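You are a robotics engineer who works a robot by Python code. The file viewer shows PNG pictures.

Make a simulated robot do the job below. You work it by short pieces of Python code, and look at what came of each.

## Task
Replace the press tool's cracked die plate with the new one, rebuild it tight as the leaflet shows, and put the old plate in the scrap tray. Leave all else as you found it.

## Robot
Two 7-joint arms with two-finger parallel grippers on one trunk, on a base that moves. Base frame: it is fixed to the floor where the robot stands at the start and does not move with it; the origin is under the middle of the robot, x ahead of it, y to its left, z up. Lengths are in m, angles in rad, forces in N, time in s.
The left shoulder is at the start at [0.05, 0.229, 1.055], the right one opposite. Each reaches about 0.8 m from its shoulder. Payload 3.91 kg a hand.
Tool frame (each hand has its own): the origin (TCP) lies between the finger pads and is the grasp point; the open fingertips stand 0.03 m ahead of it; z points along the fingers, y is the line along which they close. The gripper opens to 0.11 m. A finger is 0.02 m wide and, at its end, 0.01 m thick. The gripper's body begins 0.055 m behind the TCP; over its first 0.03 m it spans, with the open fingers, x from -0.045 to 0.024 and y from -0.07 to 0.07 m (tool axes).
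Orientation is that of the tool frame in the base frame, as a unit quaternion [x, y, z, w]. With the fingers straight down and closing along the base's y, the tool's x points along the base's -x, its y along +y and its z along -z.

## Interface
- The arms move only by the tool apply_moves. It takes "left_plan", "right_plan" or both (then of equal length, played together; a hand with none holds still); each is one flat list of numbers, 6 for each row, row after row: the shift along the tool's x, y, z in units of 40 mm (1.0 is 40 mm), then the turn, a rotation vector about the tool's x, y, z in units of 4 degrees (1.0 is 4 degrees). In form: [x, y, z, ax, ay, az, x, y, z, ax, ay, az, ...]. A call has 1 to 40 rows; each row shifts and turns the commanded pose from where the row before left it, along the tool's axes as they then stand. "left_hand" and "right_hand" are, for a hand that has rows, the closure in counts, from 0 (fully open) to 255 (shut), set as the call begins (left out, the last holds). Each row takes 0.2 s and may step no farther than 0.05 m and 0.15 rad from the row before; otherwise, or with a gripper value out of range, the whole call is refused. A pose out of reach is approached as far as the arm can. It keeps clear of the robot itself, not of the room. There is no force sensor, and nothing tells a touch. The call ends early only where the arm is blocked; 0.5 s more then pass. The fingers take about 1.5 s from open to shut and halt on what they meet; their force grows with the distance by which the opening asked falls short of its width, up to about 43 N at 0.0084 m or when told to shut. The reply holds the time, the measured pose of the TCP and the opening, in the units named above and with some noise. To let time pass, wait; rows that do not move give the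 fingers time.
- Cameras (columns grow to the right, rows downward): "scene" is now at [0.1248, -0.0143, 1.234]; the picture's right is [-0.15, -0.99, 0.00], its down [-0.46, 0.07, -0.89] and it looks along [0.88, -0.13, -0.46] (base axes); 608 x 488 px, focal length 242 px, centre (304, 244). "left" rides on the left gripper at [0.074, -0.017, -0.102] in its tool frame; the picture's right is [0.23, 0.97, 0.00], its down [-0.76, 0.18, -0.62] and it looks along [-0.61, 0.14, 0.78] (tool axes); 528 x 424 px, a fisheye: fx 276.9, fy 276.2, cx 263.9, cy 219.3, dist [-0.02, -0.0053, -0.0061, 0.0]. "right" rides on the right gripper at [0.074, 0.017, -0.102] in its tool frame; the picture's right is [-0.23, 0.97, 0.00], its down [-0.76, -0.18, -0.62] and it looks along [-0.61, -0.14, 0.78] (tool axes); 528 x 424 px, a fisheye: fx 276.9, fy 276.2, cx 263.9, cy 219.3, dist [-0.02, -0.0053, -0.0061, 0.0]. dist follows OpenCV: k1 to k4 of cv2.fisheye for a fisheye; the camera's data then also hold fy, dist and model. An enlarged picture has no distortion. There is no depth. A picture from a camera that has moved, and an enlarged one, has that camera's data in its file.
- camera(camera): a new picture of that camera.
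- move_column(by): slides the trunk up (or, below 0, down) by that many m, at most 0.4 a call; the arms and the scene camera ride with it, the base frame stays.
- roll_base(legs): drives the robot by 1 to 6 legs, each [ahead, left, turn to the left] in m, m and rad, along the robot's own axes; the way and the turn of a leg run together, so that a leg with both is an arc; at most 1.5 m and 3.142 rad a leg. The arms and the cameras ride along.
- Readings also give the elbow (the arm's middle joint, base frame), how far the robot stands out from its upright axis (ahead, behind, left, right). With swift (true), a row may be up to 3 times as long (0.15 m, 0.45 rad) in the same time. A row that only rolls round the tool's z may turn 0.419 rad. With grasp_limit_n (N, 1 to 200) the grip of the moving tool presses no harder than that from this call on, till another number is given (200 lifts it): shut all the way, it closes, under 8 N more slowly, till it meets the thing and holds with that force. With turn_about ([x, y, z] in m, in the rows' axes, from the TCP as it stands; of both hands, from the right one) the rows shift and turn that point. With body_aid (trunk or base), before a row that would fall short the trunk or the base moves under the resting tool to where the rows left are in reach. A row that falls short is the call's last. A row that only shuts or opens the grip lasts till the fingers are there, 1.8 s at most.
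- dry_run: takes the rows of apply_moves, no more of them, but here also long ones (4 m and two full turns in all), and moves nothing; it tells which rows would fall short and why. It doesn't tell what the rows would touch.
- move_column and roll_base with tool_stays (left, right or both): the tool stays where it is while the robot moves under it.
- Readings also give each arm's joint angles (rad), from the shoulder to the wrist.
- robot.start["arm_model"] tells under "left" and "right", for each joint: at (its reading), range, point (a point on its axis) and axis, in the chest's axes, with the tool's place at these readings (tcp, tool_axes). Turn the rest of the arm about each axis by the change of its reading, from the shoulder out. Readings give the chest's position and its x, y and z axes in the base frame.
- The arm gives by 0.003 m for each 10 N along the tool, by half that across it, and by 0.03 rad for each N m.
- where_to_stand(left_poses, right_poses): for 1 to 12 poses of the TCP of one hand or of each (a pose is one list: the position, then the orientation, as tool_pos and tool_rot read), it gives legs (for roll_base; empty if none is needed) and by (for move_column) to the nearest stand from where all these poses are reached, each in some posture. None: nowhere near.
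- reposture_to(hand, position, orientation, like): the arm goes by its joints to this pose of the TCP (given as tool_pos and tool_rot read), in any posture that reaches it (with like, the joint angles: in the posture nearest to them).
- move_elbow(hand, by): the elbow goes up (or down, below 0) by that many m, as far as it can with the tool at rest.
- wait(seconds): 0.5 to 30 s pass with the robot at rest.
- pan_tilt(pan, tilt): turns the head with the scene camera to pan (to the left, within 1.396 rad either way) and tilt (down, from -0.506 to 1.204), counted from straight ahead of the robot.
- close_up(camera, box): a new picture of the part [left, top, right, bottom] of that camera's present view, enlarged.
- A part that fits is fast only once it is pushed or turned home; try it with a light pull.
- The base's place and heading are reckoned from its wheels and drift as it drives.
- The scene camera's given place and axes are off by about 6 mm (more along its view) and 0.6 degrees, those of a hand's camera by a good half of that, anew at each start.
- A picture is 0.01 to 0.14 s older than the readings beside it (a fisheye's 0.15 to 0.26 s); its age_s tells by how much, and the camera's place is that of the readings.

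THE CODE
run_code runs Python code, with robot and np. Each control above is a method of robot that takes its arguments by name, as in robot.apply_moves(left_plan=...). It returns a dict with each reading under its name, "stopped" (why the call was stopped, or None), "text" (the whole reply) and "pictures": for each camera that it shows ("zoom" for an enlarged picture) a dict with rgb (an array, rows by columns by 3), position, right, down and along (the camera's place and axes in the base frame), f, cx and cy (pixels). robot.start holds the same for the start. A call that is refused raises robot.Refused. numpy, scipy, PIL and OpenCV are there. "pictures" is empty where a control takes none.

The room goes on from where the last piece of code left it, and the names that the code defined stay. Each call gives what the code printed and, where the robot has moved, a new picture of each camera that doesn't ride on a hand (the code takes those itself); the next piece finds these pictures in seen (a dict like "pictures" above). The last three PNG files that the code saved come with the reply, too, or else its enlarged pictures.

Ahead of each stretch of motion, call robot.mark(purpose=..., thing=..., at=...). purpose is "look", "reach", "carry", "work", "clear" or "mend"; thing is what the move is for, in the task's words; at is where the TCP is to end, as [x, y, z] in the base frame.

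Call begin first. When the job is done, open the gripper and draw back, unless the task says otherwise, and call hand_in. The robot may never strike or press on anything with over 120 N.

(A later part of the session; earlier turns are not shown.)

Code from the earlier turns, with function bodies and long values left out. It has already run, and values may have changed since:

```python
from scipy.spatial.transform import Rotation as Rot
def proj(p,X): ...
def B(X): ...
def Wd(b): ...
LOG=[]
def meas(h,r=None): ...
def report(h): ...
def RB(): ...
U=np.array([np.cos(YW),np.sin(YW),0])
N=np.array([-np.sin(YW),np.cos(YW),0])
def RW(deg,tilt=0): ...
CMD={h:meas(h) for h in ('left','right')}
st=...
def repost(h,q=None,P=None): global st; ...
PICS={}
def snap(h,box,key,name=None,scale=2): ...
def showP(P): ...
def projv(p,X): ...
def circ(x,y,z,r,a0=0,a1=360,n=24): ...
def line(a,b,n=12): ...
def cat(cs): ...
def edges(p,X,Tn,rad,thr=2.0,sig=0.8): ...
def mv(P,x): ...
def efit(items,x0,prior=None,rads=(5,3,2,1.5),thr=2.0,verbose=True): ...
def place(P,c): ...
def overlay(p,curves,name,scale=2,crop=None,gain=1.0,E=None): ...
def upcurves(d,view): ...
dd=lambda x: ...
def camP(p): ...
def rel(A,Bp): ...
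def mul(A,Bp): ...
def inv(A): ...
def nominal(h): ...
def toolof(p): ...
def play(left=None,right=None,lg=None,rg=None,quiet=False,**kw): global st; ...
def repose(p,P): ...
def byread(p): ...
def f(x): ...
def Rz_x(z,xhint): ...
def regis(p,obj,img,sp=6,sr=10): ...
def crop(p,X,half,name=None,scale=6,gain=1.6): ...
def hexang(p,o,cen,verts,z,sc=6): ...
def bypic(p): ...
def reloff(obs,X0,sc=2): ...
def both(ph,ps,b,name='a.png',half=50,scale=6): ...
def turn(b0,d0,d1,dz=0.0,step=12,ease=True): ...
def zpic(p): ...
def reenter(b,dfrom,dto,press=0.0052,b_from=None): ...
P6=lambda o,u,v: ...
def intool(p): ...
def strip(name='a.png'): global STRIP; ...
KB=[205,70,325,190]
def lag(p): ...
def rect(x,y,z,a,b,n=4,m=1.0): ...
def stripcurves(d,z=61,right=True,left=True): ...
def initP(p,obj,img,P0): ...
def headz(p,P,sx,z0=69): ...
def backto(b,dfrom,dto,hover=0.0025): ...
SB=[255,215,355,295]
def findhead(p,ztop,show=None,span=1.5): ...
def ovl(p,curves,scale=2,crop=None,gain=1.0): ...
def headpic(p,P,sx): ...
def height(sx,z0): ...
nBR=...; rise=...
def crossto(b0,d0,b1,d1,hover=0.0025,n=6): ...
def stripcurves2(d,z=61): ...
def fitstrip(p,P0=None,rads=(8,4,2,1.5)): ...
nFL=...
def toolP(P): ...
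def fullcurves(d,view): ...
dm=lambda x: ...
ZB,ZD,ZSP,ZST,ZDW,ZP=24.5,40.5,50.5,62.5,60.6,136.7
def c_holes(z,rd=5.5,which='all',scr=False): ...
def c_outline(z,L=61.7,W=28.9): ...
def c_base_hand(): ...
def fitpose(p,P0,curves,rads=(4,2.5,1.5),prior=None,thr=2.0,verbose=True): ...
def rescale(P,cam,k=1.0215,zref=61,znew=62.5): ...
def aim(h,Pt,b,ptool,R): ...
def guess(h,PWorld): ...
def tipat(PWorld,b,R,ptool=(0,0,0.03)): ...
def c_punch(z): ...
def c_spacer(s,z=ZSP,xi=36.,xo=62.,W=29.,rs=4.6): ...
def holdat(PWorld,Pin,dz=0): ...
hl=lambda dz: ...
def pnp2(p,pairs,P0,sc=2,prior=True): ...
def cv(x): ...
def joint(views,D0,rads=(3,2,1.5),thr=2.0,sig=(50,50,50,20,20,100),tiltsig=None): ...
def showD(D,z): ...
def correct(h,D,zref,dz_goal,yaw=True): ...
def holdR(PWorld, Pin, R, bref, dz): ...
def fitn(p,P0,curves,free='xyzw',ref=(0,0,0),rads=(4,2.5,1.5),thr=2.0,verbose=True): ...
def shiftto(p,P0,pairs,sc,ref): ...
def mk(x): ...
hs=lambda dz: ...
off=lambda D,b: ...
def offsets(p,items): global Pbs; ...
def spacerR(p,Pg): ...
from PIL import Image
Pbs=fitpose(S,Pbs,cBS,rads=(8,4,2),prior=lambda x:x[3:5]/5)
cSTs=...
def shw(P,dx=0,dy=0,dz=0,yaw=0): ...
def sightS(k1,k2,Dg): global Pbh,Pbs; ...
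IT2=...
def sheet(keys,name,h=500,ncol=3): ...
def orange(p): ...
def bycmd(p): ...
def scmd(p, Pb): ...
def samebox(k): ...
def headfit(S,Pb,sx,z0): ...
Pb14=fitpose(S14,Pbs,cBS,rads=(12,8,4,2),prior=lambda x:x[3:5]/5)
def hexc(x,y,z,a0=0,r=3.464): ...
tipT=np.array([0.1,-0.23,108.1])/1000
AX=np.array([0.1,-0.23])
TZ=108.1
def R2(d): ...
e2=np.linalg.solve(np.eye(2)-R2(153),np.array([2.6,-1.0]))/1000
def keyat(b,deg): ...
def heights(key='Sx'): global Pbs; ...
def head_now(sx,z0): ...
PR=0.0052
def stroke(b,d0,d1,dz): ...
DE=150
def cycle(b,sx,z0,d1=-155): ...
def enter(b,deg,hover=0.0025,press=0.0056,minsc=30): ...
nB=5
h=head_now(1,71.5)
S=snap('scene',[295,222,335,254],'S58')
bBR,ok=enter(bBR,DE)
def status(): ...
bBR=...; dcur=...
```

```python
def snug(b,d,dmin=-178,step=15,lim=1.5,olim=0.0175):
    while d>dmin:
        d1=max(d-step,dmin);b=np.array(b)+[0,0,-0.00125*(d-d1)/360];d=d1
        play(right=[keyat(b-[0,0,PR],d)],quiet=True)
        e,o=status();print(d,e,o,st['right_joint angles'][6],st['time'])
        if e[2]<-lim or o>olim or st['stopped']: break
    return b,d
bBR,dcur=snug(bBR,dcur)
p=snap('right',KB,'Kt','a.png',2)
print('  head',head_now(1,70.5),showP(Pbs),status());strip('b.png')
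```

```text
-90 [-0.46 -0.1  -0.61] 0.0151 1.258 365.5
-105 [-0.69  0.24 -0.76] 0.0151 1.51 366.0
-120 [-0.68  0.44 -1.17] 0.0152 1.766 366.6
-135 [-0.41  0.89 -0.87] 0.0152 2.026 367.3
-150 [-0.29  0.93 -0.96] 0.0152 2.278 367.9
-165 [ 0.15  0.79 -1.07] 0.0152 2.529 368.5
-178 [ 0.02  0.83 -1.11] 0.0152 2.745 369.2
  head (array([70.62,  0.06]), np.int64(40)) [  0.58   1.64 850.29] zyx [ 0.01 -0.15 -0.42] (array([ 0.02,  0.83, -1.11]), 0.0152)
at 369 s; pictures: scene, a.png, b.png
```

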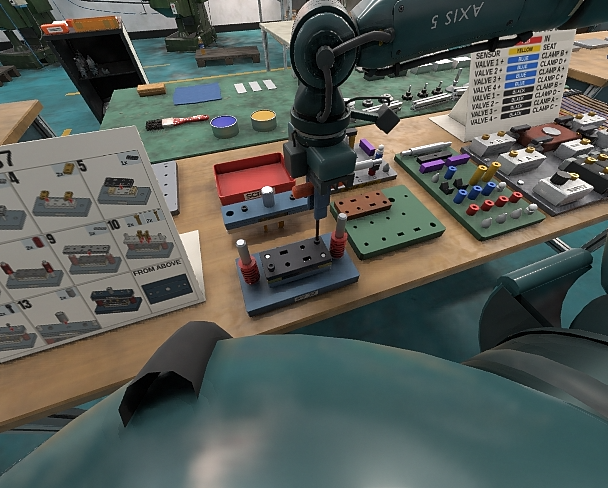

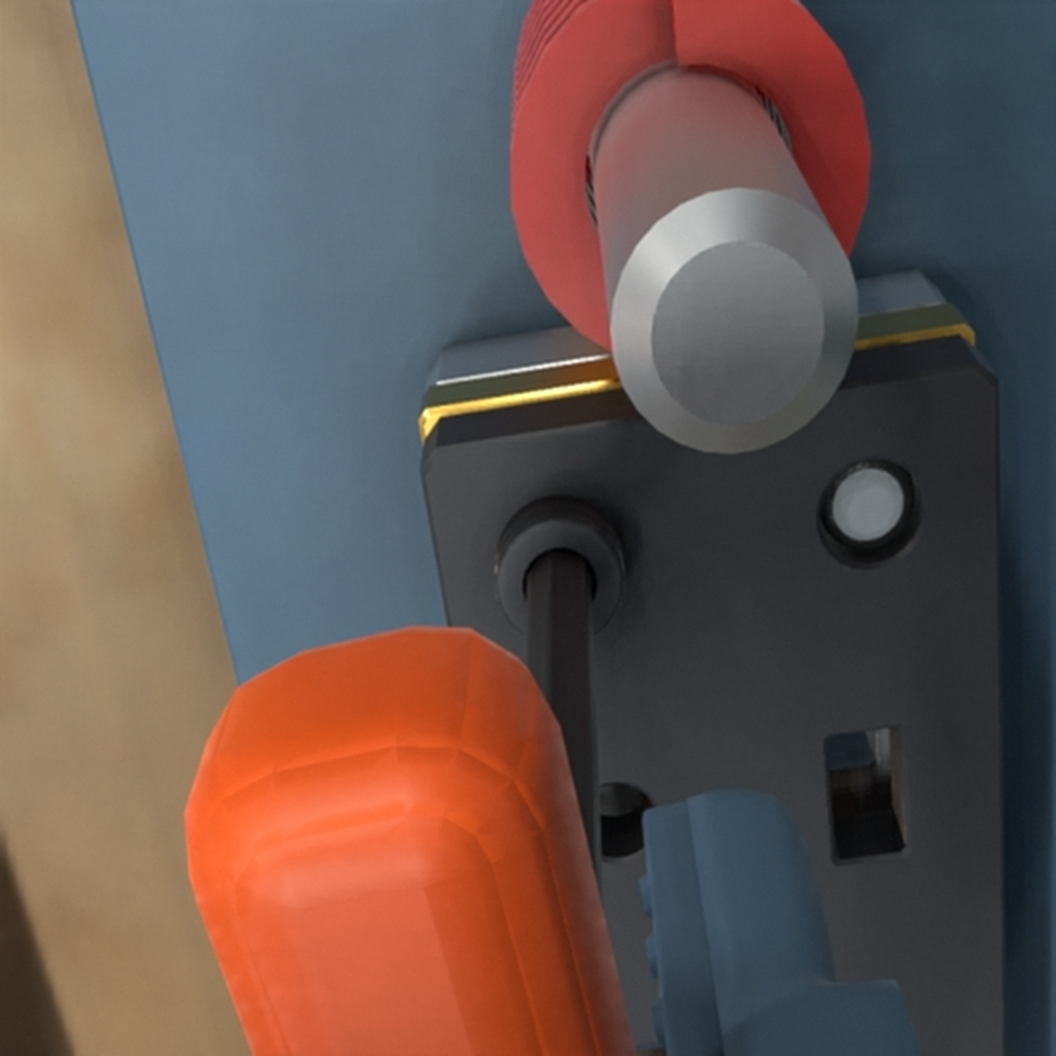

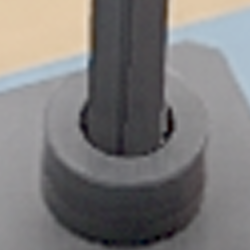

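```python
backto(bBR,-178,7,hover=0.003)
report('right')
p=snap('right',KB,'Kh2');print(findhead(p,TZ+3.0),lag(p))
S=heights();S=snap('scene',SB,'S59')
u,v=proj(S,Pbs.p+Pbs.R.apply([0.049,0.016,0.0705]));u=int(u*8);v=int(v*8);print((u-300)/8,(v-300)/8)
q=intool(p);u2,v2=proj(q,tipT);u2=int(u2*6);v2=int(v2*6)
Image.fromarray(np.hstack([ovl(S,[],8,[u-300,v-300,u+300,v+300],2),ovl(q,[cat(hexc(*(tipT*1000)))],6,[u2-300,v2-300,u2+300,v2+300],2)])).save('a.png');STRIP=[]
```

```text
right at [0.0495 0.0237 1.0259] err mm [ 0.5  3.1 -1.3] rot err deg [ 0.16 -0.28 -0.75] open 0.015 q [1.932, 0.773, -1.7, 2.073, -1.285, 1.564, -0.415] t 372.0
(array([-2.4328, -1.0227]), np.int64(50)) -1.0512923161747345
340.75 112.0
at 372 s; pictures: scene, a.png
```

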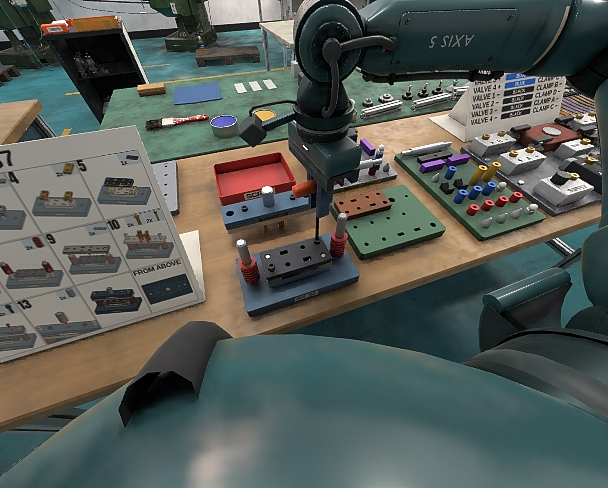

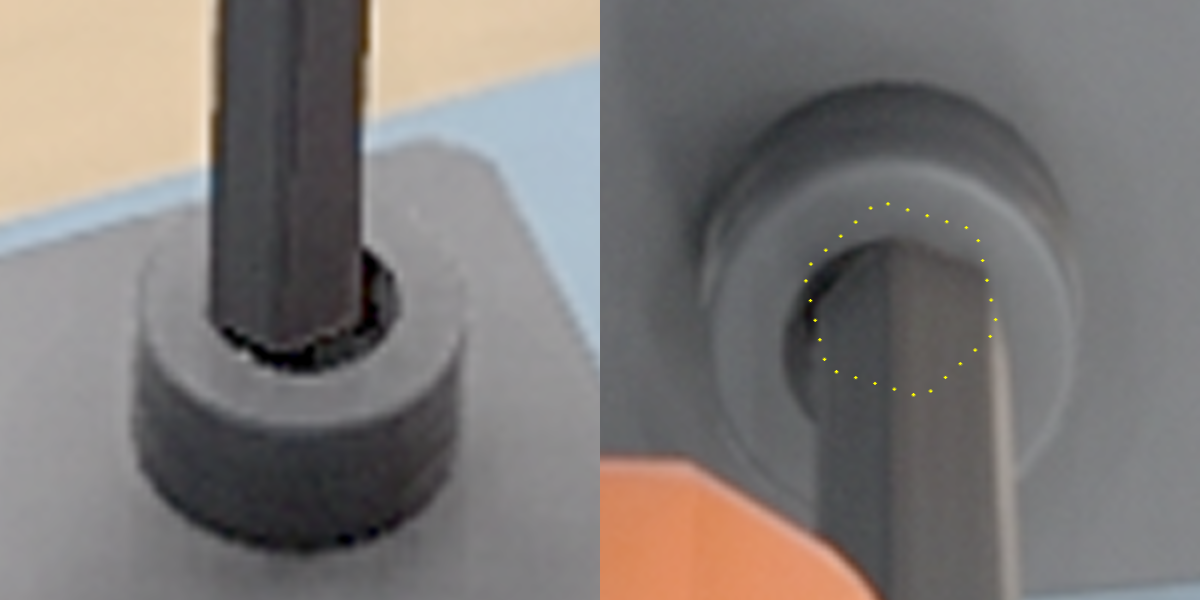

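```python
for i in range(3): print(head_now(1,70.5))
STRIP=[]
p=snap('right',[205,90,325,210],'K17');print(zpic(p)-CMD['right'].p[2])
Image.fromarray(np.hstack([samebox('K16'),samebox('K17')])).save('c.png')
q=intool(snap('right',[170,40,400,270],'K18','a.png',2))
```

```text
(array([70.63,  0.06]), np.int64(41))
(array([70.63,  0.06]), np.int64(41))
(array([70.63,  0.06]), np.int64(41))
-0.0008274366359921626
at 372 s; pictures: c.png, a.png
```

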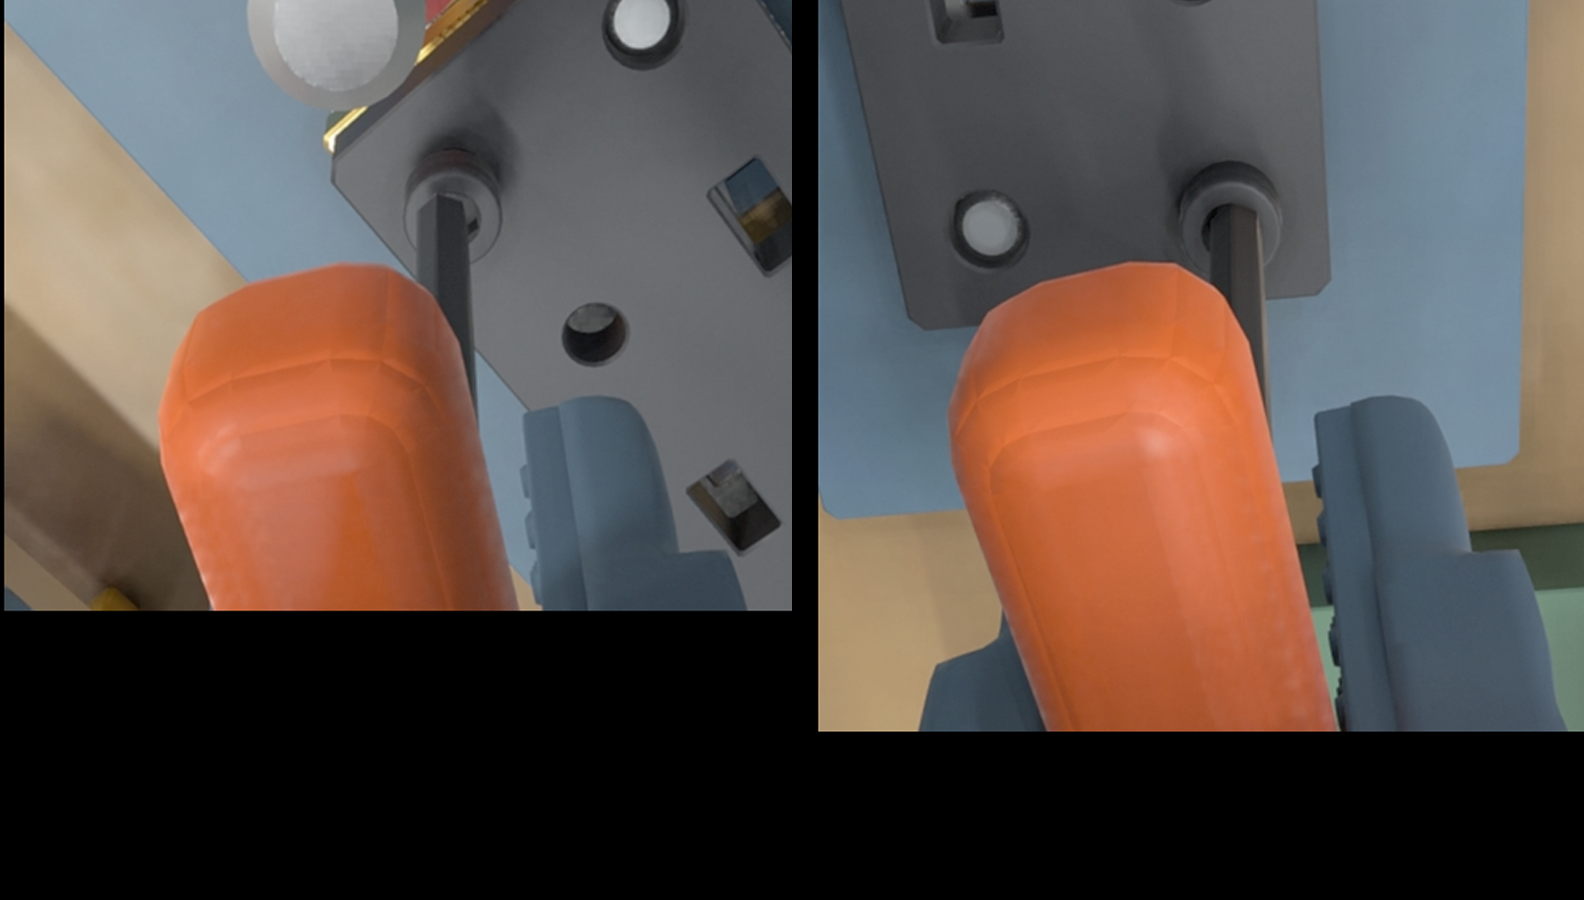

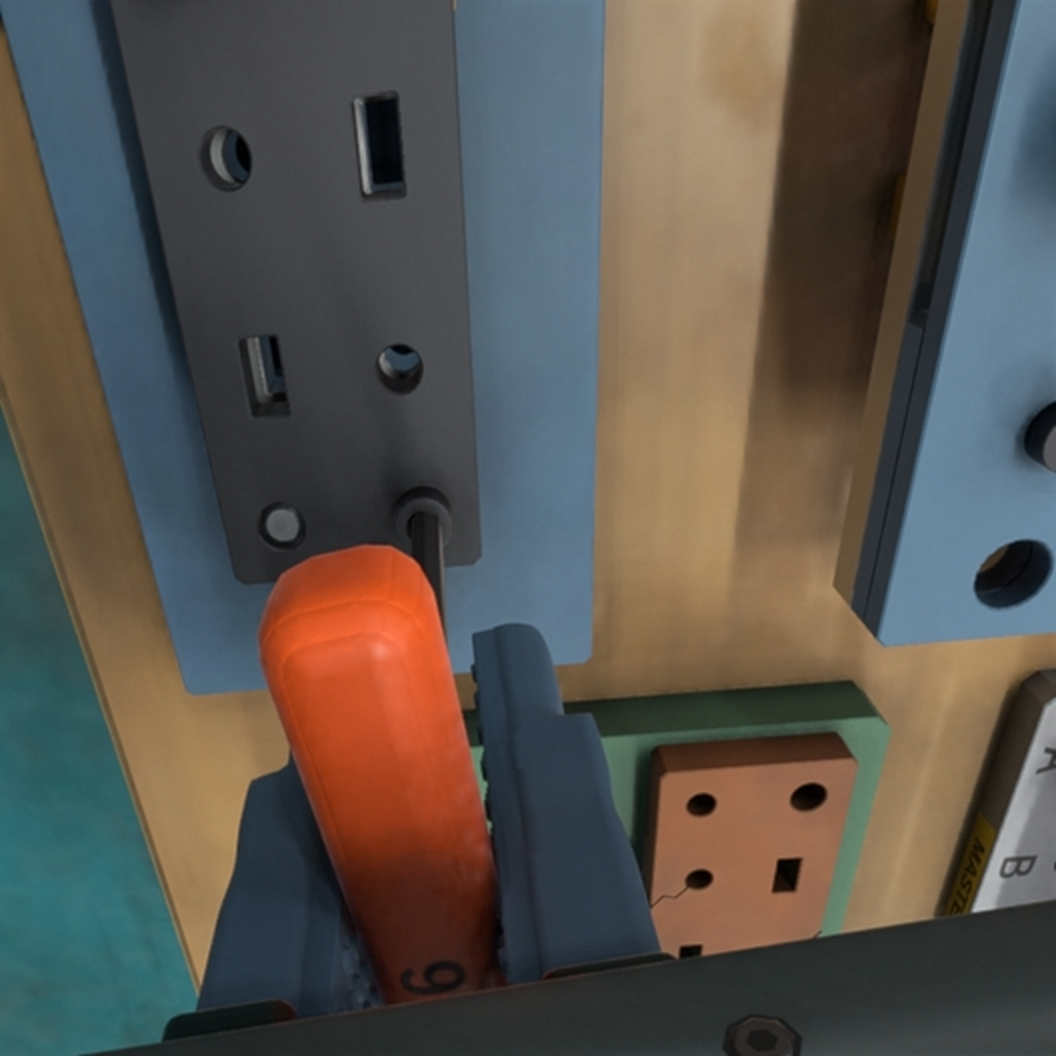

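```python
tipT=np.array([-1.2,-0.2,108.1])/1000;AX=np.array([-1.2,-0.2])
c=CMD['right'];d=c.R.apply([-0.0005,-0.00065,0])
tipnow=B(c.p+c.R.apply(tipT)+d)
bB2=tipnow-np.r_[(R2(7)-R2(153))@e2,0];bB2[2]=bBR[2]+0.0008;print(bB2,bBR,tipnow)
play(right=[keyat(bB2+[0,0,z],7) for z in (0.002,-0.001,-PR,-PR)])
p=snap('right',KB,'Kin');print(findhead(p,TZ-4.2,span=0.7),lag(p));strip('b.png')
```

```text
[0.0481 0.0208 0.9169] [0.0462 0.0212 0.9161] [0.0507 0.02   0.9191]
right at [0.0489 0.0222 1.0218] err mm [-0.6  2.2  2. ] rot err deg [ 0.02 -0.36 -0.5 ] open 0.015 q [1.923, 0.777, -1.705, 2.082, -1.299, 1.557, -0.408] t 373.2
(array([-1.076 , -0.3151]), np.int64(45)) 2.76855266359044
at 373 s; pictures: scene, b.png
```

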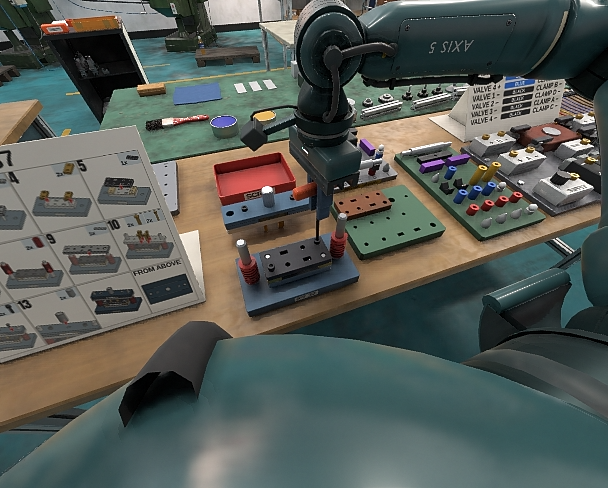

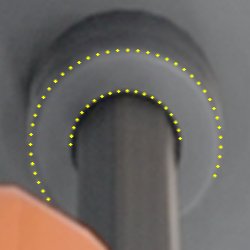

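```python
def snug(b,d,dmin=-178,step=15,lim=1.8,olim=0.0170,follow=True):
    while d>dmin:
        d1=max(d-step,dmin);b=np.array(b)+[0,0,-0.00125*(d-d1)/360*follow];d=d1
        play(right=[keyat(b-[0,0,PR],d)],quiet=True)
        e,o=status();print(d,e,o,np.round((B(meas('right').p)-B(CMD['right'].p))*1000,1),st['time'])
        if e[2]<-lim or o>olim or st['stopped']: break
    return b,d
bB2,dcur=snug(bB2,7,dmin=-53)
p=snap('right',[205,90,325,210],'Kt')
Image.fromarray(np.hstack([samebox('K17'),samebox('Kt')])).save('c.png')
print('  head',head_now(1,70.5),showP(Pbs),status());STRIP=[]
```

```text
-8 [ 0.02 -0.26 -1.28] 0.015 [-0.3  2.4  2.1] 373.8
-23 [ 0.14 -0.21 -1.04] 0.015 [-0.2  2.5  2.1] 374.5
-38 [-0.05 -0.25 -1.44] 0.015 [-0.2  2.5  2.1] 375.0
-53 [ 0.   -0.16 -1.62] 0.015 [-0.1  2.4  2.1] 375.6
  head (array([70.54,  0.09]), np.int64(41)) [  0.29   1.56 850.38] zyx [ 0.   -0.16 -0.4 ] (array([ 0.  , -0.16, -1.62]), 0.015)
at 376 s; pictures: scene, c.png
```

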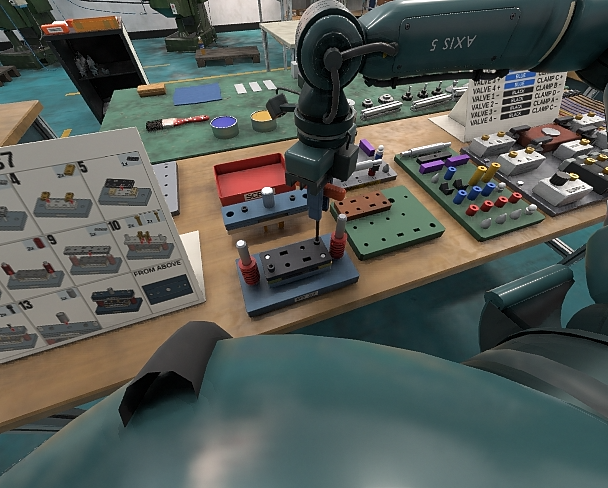

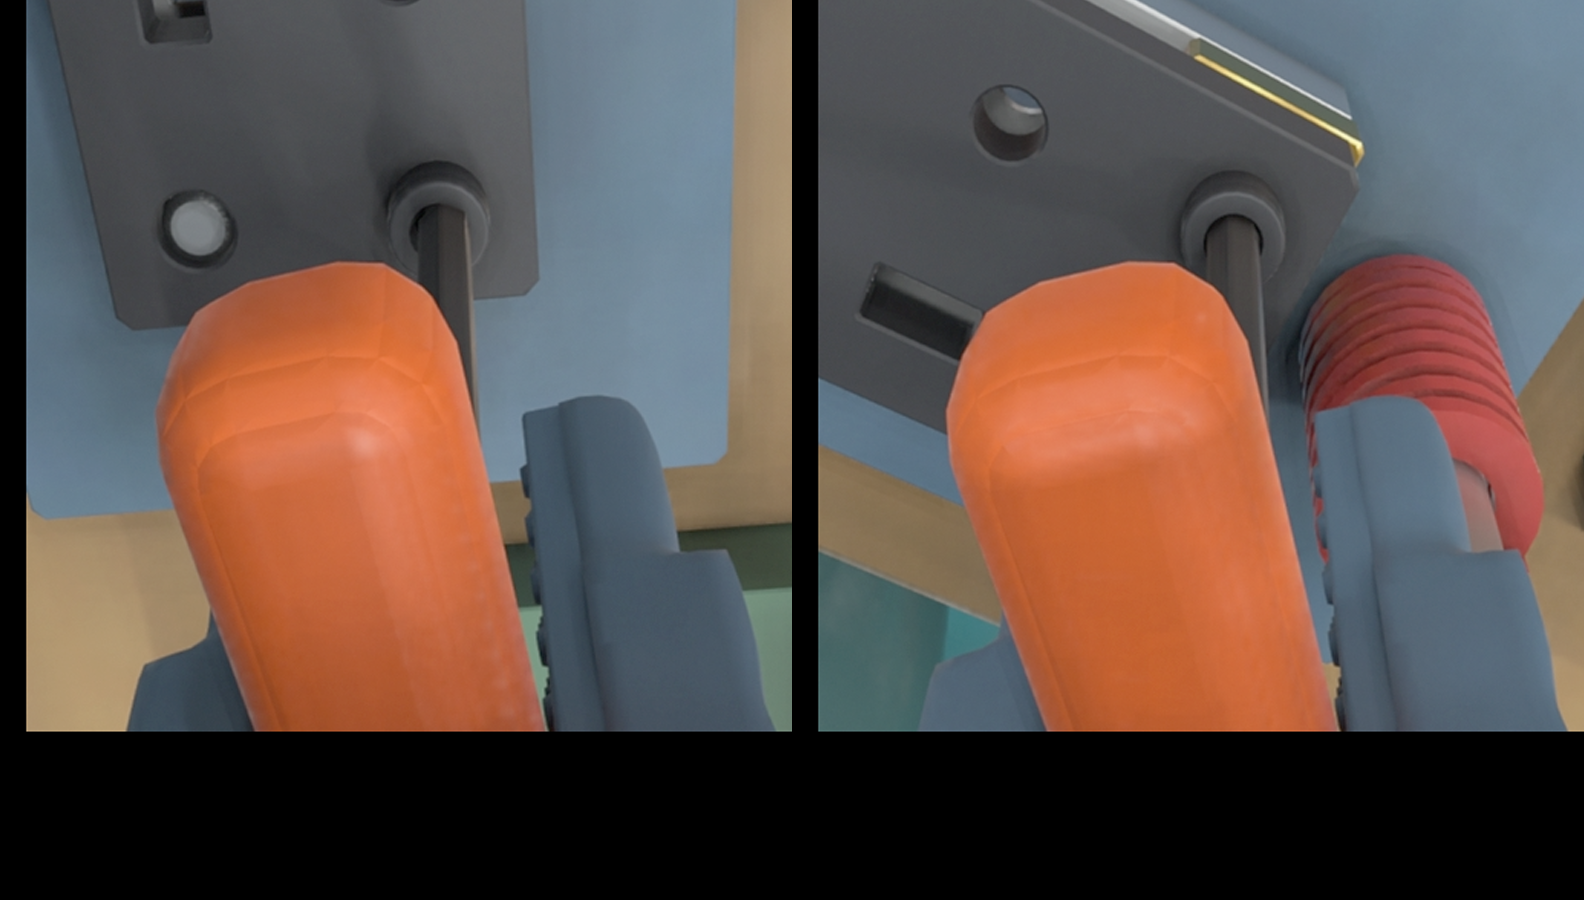

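```python
def degof(R): 
    v=R.apply([-1,0,0]);return np.degrees(np.arctan2(v@N,v@U))
for i,(cm,s) in enumerate(LOG):
    if 'right' in cm and 'right_tool_rot' in s and 60<s['time']<125:
        c=cm['right'];R=Rot.from_quat(s['right_tool_rot'])
        print(i,s['time'],np.round(B(c.p),4),round(degof(c.R),1),np.round(np.degrees((c.R.inv()*R).as_rotvec()),2),s['right_opening'])
print(list(LOG[-1][1].keys()))
```

```text
5 61.0 [0.0018 0.0067 0.969 ] 0.0 [ 0.25  0.04 -0.24] 0.0802
6 61.9 [0.0008 0.0076 0.968 ] 0.0 [ 0.18 -0.18 -0.24] 0.0562
7 62.9 [0.0008 0.0076 0.983 ] 0.0 [ 0.36 -0.36 -0.1 ] 0.0562
8 64.5 [0.0008 0.0076 1.008 ] 0.0 [ 0.36 -0.36 -0.1 ] 0.0562
9 65.6 [0.0008 0.0076 1.043 ] 0.0 [ 0.29 -0.22 -0.24] 0.0562
10 69.8 [-0.0092  0.1576  0.918 ] 0.0 [ 0.4  -0.25 -0.24] 0.0562
11 71.5 [-0.0092  0.1576  0.911 ] 0.0 [ 0.4  -0.25 -0.24] 0.0562
12 72.1 [-0.0092  0.1576  0.908 ] 0.0 [ 0.07 -0.14 -0.13] 0.0562
13 73.8 [-0.0092  0.1576  0.911 ] 0.0 [ 0.18 -0.18 -0.13] 0.0749
14 77.6 [0.316 0.111 1.055] -90.0 [ 0.21 -0.15 -0.1 ] 0.0749
15 79.1 [0.326  0.1156 0.9591] -91.2 [ 0.09 -0.21  0.05] 0.04
16 79.8 [0.3249 0.1159 0.959 ] -91.2 [-0.12 -0.05 -0.1 ] 0.0151
17 80.9 [0.3236 0.1173 0.999 ] -91.2 [-0.07 -0.15 -0.1 ] 0.0151
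18 83.8 [0.049  0.0225 1.031 ] -148.0 [ 0.11 -0.23  0.01] 0.0152
19 85.2 [0.0501 0.021  1.0198] -148.0 [ 0.33 -0.24  0.01] 0.0152
20 87.4 [0.051  0.0217 1.0193] -88.0 [ 0.21 -0.15  0.21] 0.0152
21 90.5 [0.0491 0.0215 1.0206] 152.0 [ 0.01 -0.41 -0.18] 0.0152
22 94.8 [0.05   0.021  1.0206] -156.0 [0.16 0.44 0.05] 0.0152
23 95.5 [0.0483 0.0209 1.0293] -156.0 [ 0.01  0.11 -0.06] 0.0152
24 96.7 [0.0462 0.0207 1.021 ] -156.0 [-0.08  0.35 -0.06] 0.0152
25 97.6 [0.0483 0.0209 1.0293] -156.0 [-0.1   0.13 -0.18] 0.0152
26 98.7 [0.0485 0.022  1.021 ] -156.0 [-0.1   0.13 -0.18] 0.0152
27 102.1 [0.0477 0.0226 1.022 ] 152.0 [ 0.24  0.39 -0.18] 0.0152
28 106.4 [0.0485 0.022  1.0303] -156.0 [ 0.1  -0.13 -0.06] 0.0152
29 107.5 [0.0482 0.0212 1.022 ] -156.0 [ 0.13  0.1  -0.06] 0.0152
30 110.9 [0.0473 0.0218 1.023 ] 152.0 [ 0.19 -0.12 -0.18] 0.0152
31 114.8 [0.0482 0.0212 1.0312] -156.0 [ 0.13  0.1  -0.06] 0.0152
32 115.9 [0.0485 0.0208 1.0229] -156.0 [ 0.22 -0.14 -0.29] 0.0152
33 119.3 [0.0477 0.0214 1.0239] 152.0 [ 0.06  0.1  -0.34] 0.0152
34 123.2 [0.0485 0.0208 1.0329] -156.0 [-0.13 -0.1   0.05] 0.0152
35 124.3 [0.0486 0.0213 1.0246] -156.0 [ 0.    0.   -0.18] 0.0152
['stopped', 'time', 'left_tool_pos', 'left_tool_rot', 'left_opening', 'left_joint angles', 'left_elbow', 'right_tool_pos', 'right_tool_rot', 'right_opening', 'right_joint angles', 'right_elbow', "right joints allow a turn about the tool's z of", 'trunk travel left (down, up)', 'robot x, y, heading', 'stands out', 'chest position', 'chest axes', 'head pan, tilt']
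at 376 s; pictures: none, as the robot has not moved
```

```python
bB2,dcur=snug(bB2,dcur,dmin=-98,lim=2.6,follow=False)
print('  head',head_now(1,70.5),showP(Pbs),status());strip('b.png')
p=snap('right',[205,90,325,210],'Kt')
Image.fromarray(np.hstack([samebox('K17'),samebox('Kt')])).save('c.png')
```

```text
-68 [ 0.03 -0.41 -1.6 ] 0.015 [-0.2  2.6  2.1] 376.3
-83 [-0.1  -0.06 -1.61] 0.0151 [-0.5  2.5  2.1] 376.9
-98 [-0.15  0.06 -2.  ] 0.0151 [-0.7  2.2  2. ] 377.4
  head (array([70.51,  0.1 ]), np.int64(40)) [  0.46   1.49 850.4 ] zyx [-0.01 -0.16 -0.42] (array([-0.15,  0.06, -2.  ]), 0.0151)
at 377 s; pictures: scene, b.png, c.png
```

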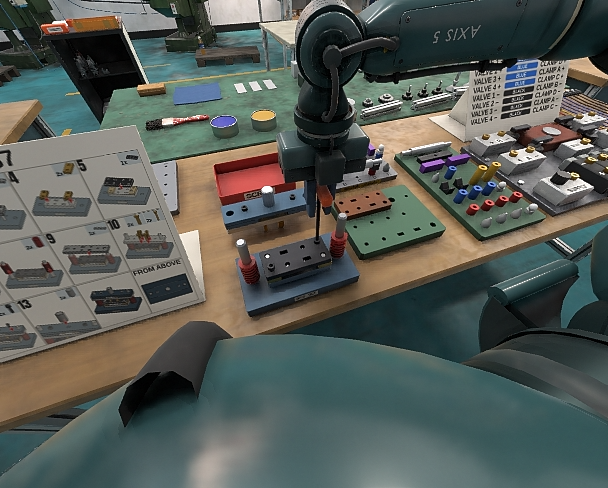

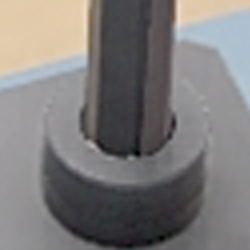

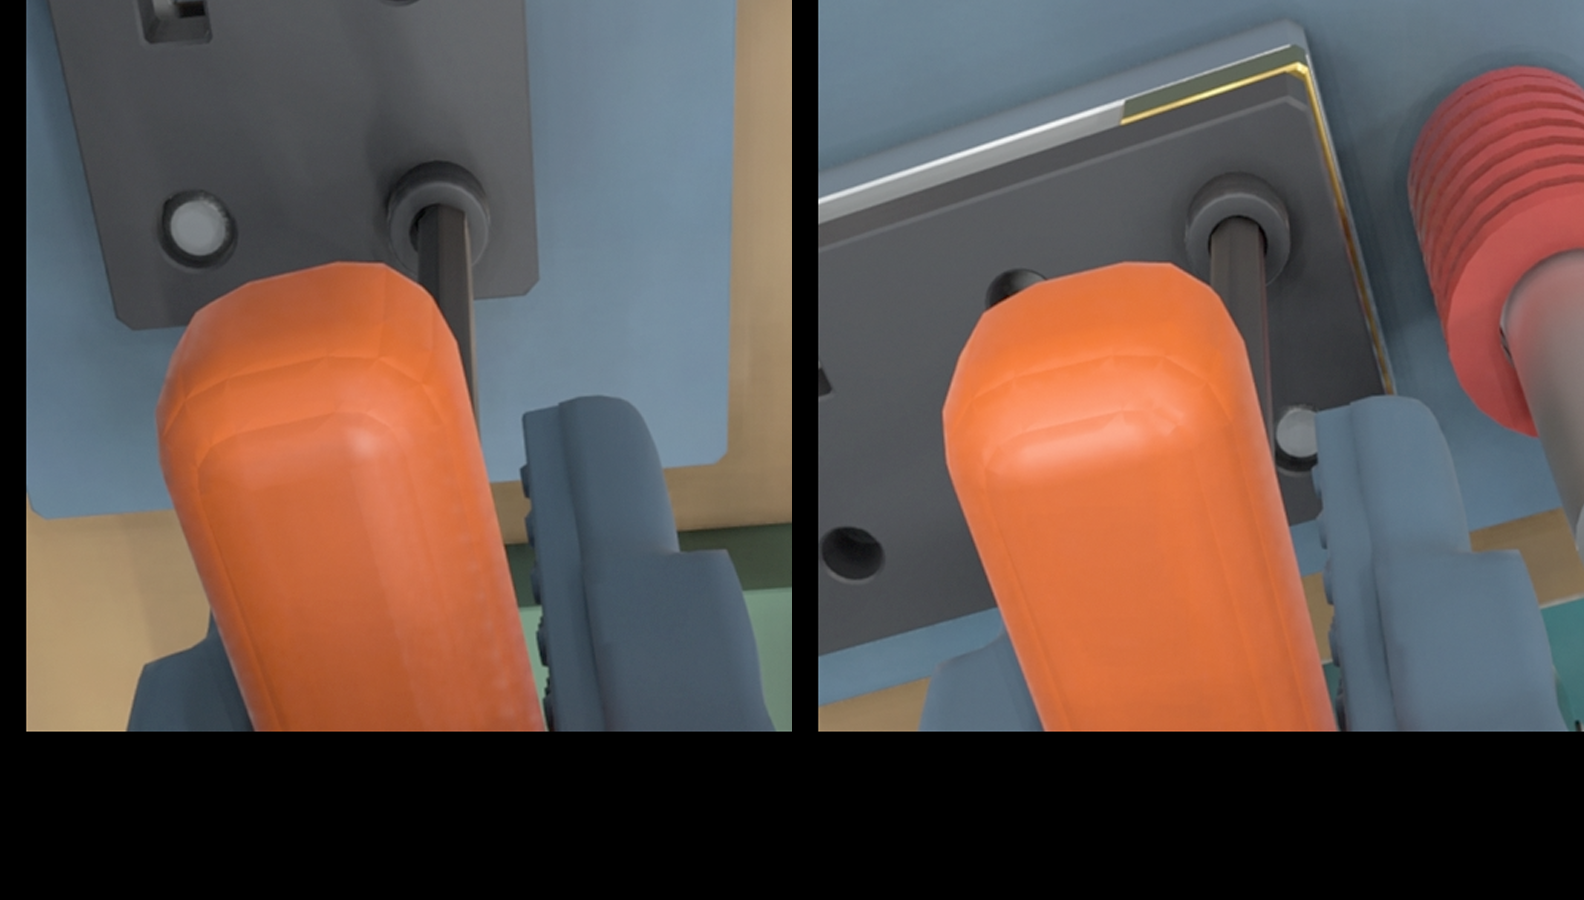

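```python
print(nBR,nFL,rise)
for i,(cm,s) in enumerate(LOG):
    if 'right' in cm and 'right_tool_rot' in s and 124<s['time']<205:
        c=cm['right'];R=Rot.from_quat(s['right_tool_rot'])
        print(i,s['time'],np.round(B(c.p),4),round(degof(c.R),1),np.round(np.degrees((c.R.inv()*R).as_rotvec()),2),np.round((s['right_tool_pos'][2]-c.p[2])*1000,1))
```

```text
7 7 -0.2600000000000051
35 124.3 [0.0486 0.0213 1.0246] -156.0 [ 0.    0.   -0.18] 1.5
36 127.7 [0.0478 0.0219 1.0256] 152.0 [ 0.12  0.19 -0.08] 2.3
37 131.6 [0.0486 0.0213 1.0334] -156.0 [-0.11  0.01  0.05] 0.2
38 132.7 [0.0484 0.0202 1.0252] -156.0 [ 0.14  0.22 -0.06] 1.5
39 136.1 [0.0476 0.0208 1.0261] 152.0 [ 0.54  0.2  -0.34] 2.7
40 140.1 [0.0484 0.0202 1.0344] -156.0 [0.   0.   0.05] 1.1
41 141.2 [0.0487 0.0202 1.0261] -156.0 [0.   0.   0.05] 2.2
42 144.6 [0.0478 0.0208 1.0271] 152.0 [ 0.25 -0.03 -0.08] 1.3
43 149.3 [-0.0477 -0.0106  1.0283] -148.0 [-0.   -0.11 -0.11] 1.2
44 150.4 [-0.0488 -0.0118  1.02  ] -148.0 [ 0.45 -0.13 -0.34] 1.3
45 154.3 [-0.0498 -0.0111  1.021 ] 152.0 [ 0.23 -0.28 -0.08] 2.4
46 158.2 [-0.0489 -0.0118  1.0293] -156.0 [-0.11  0.01  0.05] -0.1
47 159.3 [-0.0491 -0.0122  1.021 ] -156.0 [ 0.1  -0.13 -0.18] 3.1
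48 162.7 [-0.0499 -0.0115  1.022 ] 152.0 [ 0.67 -0.01 -0.18] 2.6
49 166.9 [-0.0491 -0.0122  1.0303] -156.0 [ 0.    0.   -0.06] 2.3
50 167.9 [-0.0487 -0.0127  1.022 ] -156.0 [ 0.24  0.09 -0.29] 2.5
51 171.5 [-0.0496 -0.012   1.023 ] 152.0 [ 0.23 -0.28 -0.08] 2.2
52 175.7 [-0.0487 -0.0127  1.0313] -156.0 [0.14 0.22 0.05] 0.0
53 176.8 [-0.0497 -0.0121  1.023 ] -156.0 [0.15 0.33 0.05] 2.8
54 180.3 [-0.0505 -0.0114  1.024 ] 152.0 [0.12 0.19 0.07] 2.6
55 184.2 [-0.0497 -0.0121  1.0323] -156.0 [-0.24 -0.09  0.17] -0.1
56 185.4 [-0.0492 -0.0127  1.024 ] -156.0 [ 0.26  0.32 -0.29] 2.2
57 188.7 [-0.05   -0.0121  1.025 ] 152.0 [0.18 0.29 0.17] 1.9
58 192.6 [-0.0492 -0.0127  1.0333] -156.0 [-0.11  0.01 -0.06] 0.7
59 193.7 [-0.0492 -0.0132  1.025 ] -156.0 [ 0.13  0.1  -0.3 ] 1.6
60 197.3 [-0.0499 -0.0127  1.026 ] 160.0 [ 0.4  -0.22 -0.04] 2.8
61 201.2 [-0.049  -0.0132  1.0343] -148.0 [-0.12 -0.22 -0.22] 1.8
62 202.3 [-0.0486 -0.013   1.026 ] -148.0 [ 0.11 -0.    0.01] 2.2
at 377 s; pictures: none, as the robot has not moved
```

```python
for k in ['S14','S17','S18','S19','S20','S21','S22','S23']:
    S=PICS[k]
    try:
        # base pose: same offset to the camera's given place as now, then refine the shift on the stripper
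        P=fitn(S,Pb14,cSTs+[circ(19,14,ZST,4.6,n=16),rect(18,-14,ZST,7.5,4.1)],free='xy',rads=(10,6,3,2),verbose=False)
        sh=np.round(rel(Pb14,P).p*1000,2)
        print(k,S['st']['time'],round(S['f']),round(degof(S['cmd']['right'].R)),sh,[headfit(S,P,1,z) for z in (70.7,72.5)])
    except Exception as e: print(k,e)
sheet(['S18','S19','S20','S21','S22','S23'],'a.png',h=400)
```

```text
S14 77.6 1050 -90 [ 0.07 -0.    0.  ] [(array([70.57,  0.05]), np.int64(41)), (array([70.57,  0.04]), np.int64(41))]
S17 80.9 1633 -91 [0.1  0.03 0.  ] [(array([70.4 ,  0.07]), np.int64(41)), (array([70.4 ,  0.07]), np.int64(40))]
S18 83.8 1469 -148 [ 0.15 -0.01 -0.  ] [(array([70.57,  0.  ]), np.int64(40)), (array([70.57,  0.  ]), np.int64(40))]
S19 85.2 1469 -148 [ 0.17 -0.03  0.  ] [(array([70.5 ,  0.01]), np.int64(40)), (array([70.5 ,  0.01]), np.int64(40))]
S20 87.4 1469 -88 [0.07 0.03 0.  ] [(array([70.52,  0.04]), np.int64(39)), (array([70.52,  0.04]), np.int64(39))]
S21 90.5 1469 152 [-0.01 -0.12  0.  ] [(array([71.23,  0.04]), np.int64(41)), (array([71.29, -0.02]), np.int64(40))]
S22 94.8 1469 -156 [0.1  0.03 0.  ] [(array([71.24,  0.09]), np.int64(39)), (array([71.24,  0.09]), np.int64(39))]
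S23 102.1 1469 152 [ 0.07  0.15 -0.  ] [(array([72.33,  0.08]), np.int64(37)), (array([72.33,  0.08]), np.int64(37))]
at 377 s; pictures: a.png
```

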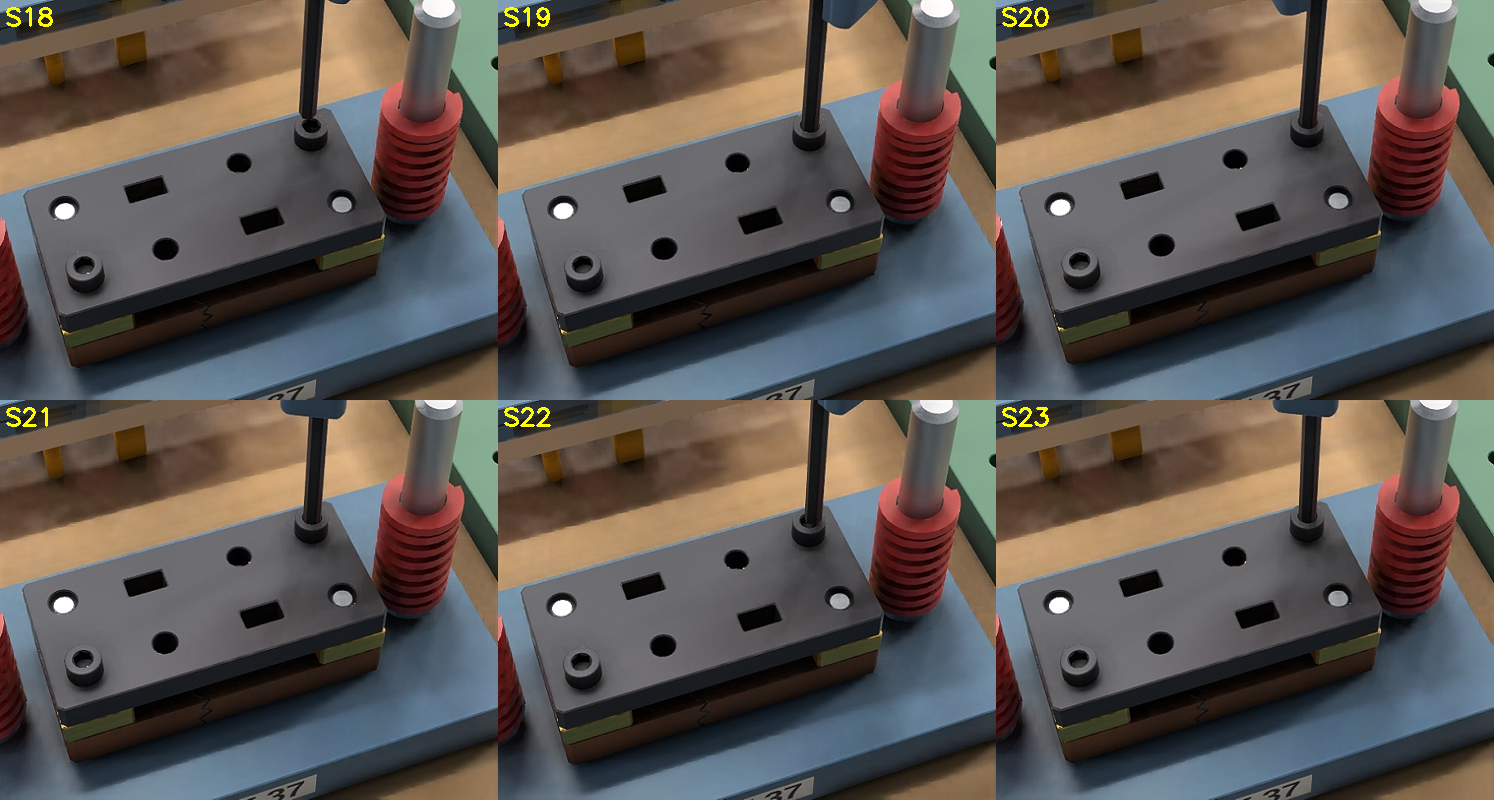

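```python
bFL=np.array([-0.0498,-0.0124,0.9224])
robot.mark(purpose='work',thing='front-left screw, screw it in with the hex key',at=[float(x) for x in keyat(bFL-[0,0,PR],153).p])
def crossto(b0,d0,b1,d1,hover=0.0035,n=7):
    zt_=max(b0[2],b1[2])+0.008;sg=np.sign(d1-d0)
    a=np.r_[b0[:2],zt_];e=np.r_[b1[:2],b1[2]+hover+0.003]
    ps=[keyat(np.array(b0)+[0,0,-0.004],d0+4),keyat(np.array(b0)+[0,0,0.002],d0+4),keyat(a,d0+4)];d=d0+4
    for i in range(1,n+1):
        t=i/n;s_=t*t*(3-2*t);d=d+sg*min(8.4,abs(d1-d))
        ps.append(keyat(a+(e-a)*[s_,s_,max(0,(t-0.5)*2)],d))
    ps+=turn(e,d,d1,dz=-0.003,step=22)
    ps+=[ps[-1]]*2
    play(right=ps)
crossto(bB2,dcur,bFL,153)
p=snap('right',KB,'K19');print(findhead(p,TZ+3.5),lag(p))
S=heights();S=snap('scene',SB,'S60')
u,v=proj(S,Pbs.p+Pbs.R.apply([-0.049,-0.016,0.0768]));u=int(u*8);v=int(v*8);print((u-300)/8,(v-300)/8)
q=intool(p);u2,v2=proj(q,tipT);u2=int(u2*6);v2=int(v2*6)
Image.fromarray(np.hstack([ovl(S,[],8,[u-300,v-300,u+300,v+300],2),ovl(q,[cat(hexc(*(tipT*1000)))],6,[u2-300,v2-300,u2+300,v2+300],2)])).save('a.png');strip('b.png')
print(headfit(S,Pbs,1,70.5),headfit(S,Pbs,-1,76.8));offsets(PICS['Sx'],IT2)
```

```text
right at [-0.0493 -0.0095  1.0325] err mm [-0.5  3.7 -1.5] rot err deg [-0.12 -0.2  -0.26] open 0.0151 q [1.698, 0.459, -1.403, 2.044, -1.365, 1.714, -2.63] t 381.9
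(array([-1.7273, -1.9331]), np.int64(46)) -0.7487722251148243
60.875 274.625
(array([70.52,  0.1 ]), np.int64(41)) (array([76.84, -0.01]), np.int64(35))
   strip [-0.27  0.11]   stripL [-0.32  0.05]   stripR [-0.48  0.12]   dowL [ 1.41 -3.  ]   dowR [-0.   -0.05]
at 382 s; pictures: scene, a.png, b.png
```

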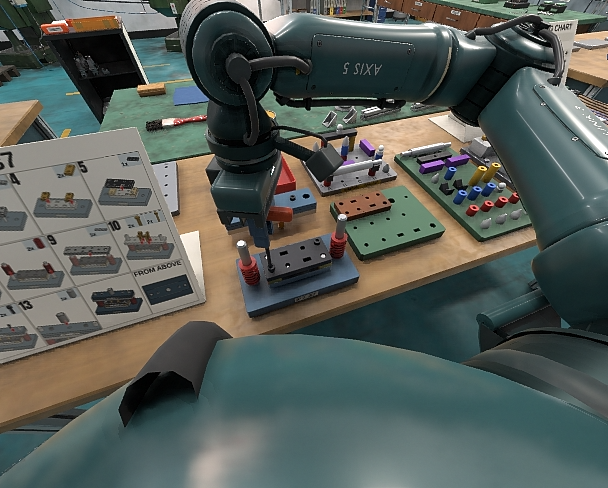

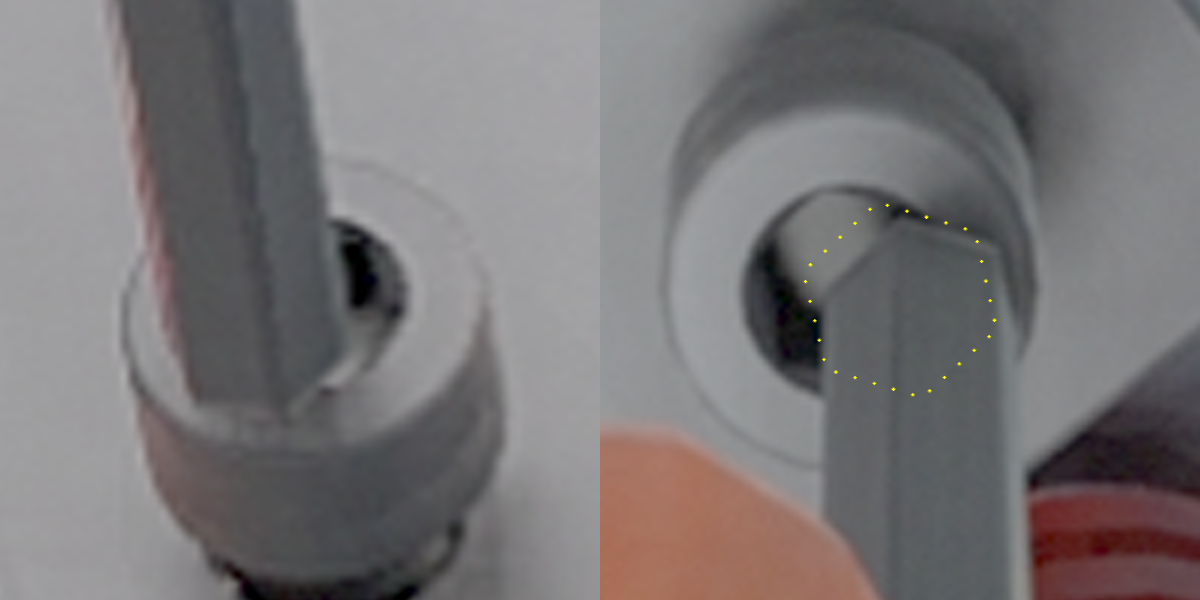

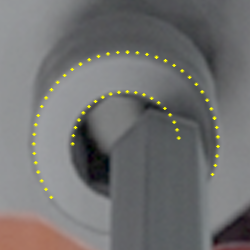

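```python
Hc=bycmd(PICS['K19']);Sc=scmd(PICS['S60'],Pbs)
o=np.array([u2-300,v2-300]);os_=np.array([60.875,274.625])*8
d,res=reloff([(Hc,(o+(315,316))/3,(o+(250,290))/3),(Sc,(os_+(262,345))/4,(os_+(305,301))/4)],Wd(bFL));print(d,res)
```

```text
[ 2.034   1.226  -0.1272] [0.0647 0.9312 1.2087 0.5607]
at 382 s; pictures: none, as the robot has not moved
```

```python
c=CMD['right']
tipT=np.array([-1.9,0.18,108.1])/1000;AX=np.array([-1.9,0.18])
tipnow=B(c.p+c.R.apply(tipT))+np.array([2.03,1.23,0])/1000
bFL=np.r_[tipnow[:2],0.9230];print(bFL)
play(right=[keyat(bFL+[0,0,z],153) for z in (0.004,0.003,0.0005,-0.0025,-PR,-PR)])
p=snap('right',KB,'Kin');print(findhead(p,TZ-4.2,span=0.7),lag(p));strip('b.png')
```

```text
[-0.0486 -0.0112  0.923 ]
right at [-0.0482 -0.0094  1.0287] err mm [-1.4  2.5  2.8] rot err deg [-0.12 -0.19 -0.58] open 0.0151 q [1.686, 0.468, -1.41, 2.049, -1.379, 1.709, -2.641] t 383.2
(array([-1.7959,  0.4329]), np.int64(47)) 2.901814265470315
at 383 s; pictures: scene, b.png
```

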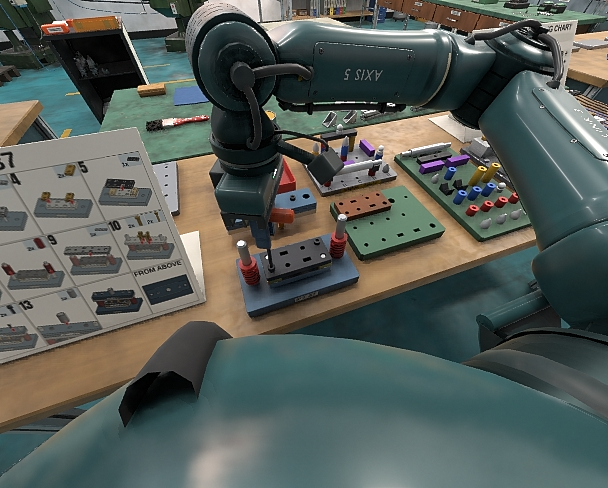

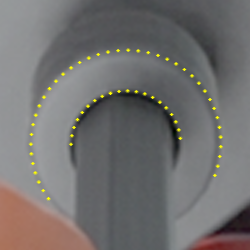

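```python
HV=0.0032
def backto(b,dfrom,dto,hover=HV):
    b=np.array(b);sg=np.sign(dto-dfrom)
    ps=[keyat(b+[0,0,-0.001],dfrom+2*sg),keyat(b+[0,0,0.0045],dfrom+2*sg)]
    ps+=turn(b+[0,0,0.0045],dfrom+2*sg,dto,dz=hover-0.0045,step=23)
    ps+=[ps[-1]]*2
    play(right=ps,quiet=True)
def enter(b,deg,hover=HV,press=0.0054,minsc=30):
    p=snap('right',KB,'Kh');L=lag(p);x,sc=findhead(p,TZ+hover*1000+0.7*(L-1.8))
    d=RW(deg).apply(np.r_[x-AX,0]/1000);d=np.array([d@U,d@N,0])
    print(' hover offset',np.round(d[:2]*1000,2),'score',sc,'lag',round(L,1),end=' | ')
    if sc<minsc or np.linalg.norm(d)>0.003: return b,False
    b2=np.array(b)+d
    play(right=[keyat(b2+[0,0,z],deg+a) for z,a in ((hover-0.0007,0),(0.0003,0),(-0.0025,-1),(-press,-3),(-press,-3))],quiet=True)
    p=snap('right',KB,'Kin');x,sc=findhead(p,TZ-4.4,span=0.7);L=lag(p)
    ok=(L<3.0) or (L<5.8 and np.linalg.norm(x-AX)<0.75 and sc>minsc)
    print('in: offset',np.round(x-AX,2),'score',sc,'lag',round(L,1),'ok',ok,'t',st['time'])
    return b2,ok
DE=151
def cycle(b,sx,z0,d1=-155):
    backto(b,-155,DE)
    b,ok=enter(b,DE)
    if not ok: return b,False
    b=stroke(b,DE-3,d1,-0.00104*(DE-d1)/305)
    print('  head',head_now(sx,z0),showP(Pbs))
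    return b,True
bFL=stroke(bFL,153,-155,-0.00104);nF=1
print('  head',head_now(-1,75.8),showP(Pbs))
while nF<3:
    bFL,ok=cycle(bFL,-1,76.8-1.08*(nF+1))
    if not ok: break
    nF+=1
print(nF,bFL);strip('b.png')
```

```text
right at [-0.0487 -0.009   1.0266] err mm [-1.6  2.4  1.7] rot err deg [ 0.1  -0.13 -0.45] open 0.0156 q [2.136, 0.436, -1.871, 2.047, -1.127, 1.314, 2.609] t 387.0
  head (array([75.81,  0.01]), np.int64(32)) [  0.31   1.37 850.47] zyx [ 0.02 -0.15 -0.42]
 hover offset [-0.45  0.22] score 48 lag -2.3 | in: offset [ 0.25 -0.13] score 45 lag 2.1 ok True t 391.9
right at [-0.0482 -0.0096  1.0263] err mm [-0.6  1.6  2.5] rot err deg [-0.02 -0.23 -0.8 ] open 0.0156 q [2.065, 0.452, -1.806, 2.046, -1.171, 1.367, 2.627] t 395.5
  head (array([74.76, -0.02]), np.int64(39)) [  0.34   1.33 850.56] zyx [ 0.03 -0.14 -0.4 ]
 hover offset [-0.7   0.48] score 45 lag -1.6 | in: offset [ 0.22 -0.05] score 43 lag 2.5 ok True t 400.4
right at [-0.0474 -0.0078  1.0246] err mm [0.9 3.  1.8] rot err deg [-0.13 -0.1  -0.57] open 0.0156 q [2.025, 0.459, -1.758, 2.042, -1.192, 1.412, 2.646] t 404.0
  head (array([73.7 , -0.02]), np.int64(31)) [  0.51   1.57 850.51] zyx [ 0.03 -0.13 -0.42]
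3 [-0.0497 -0.0105  0.9199]
at 404 s; pictures: scene, b.png
```

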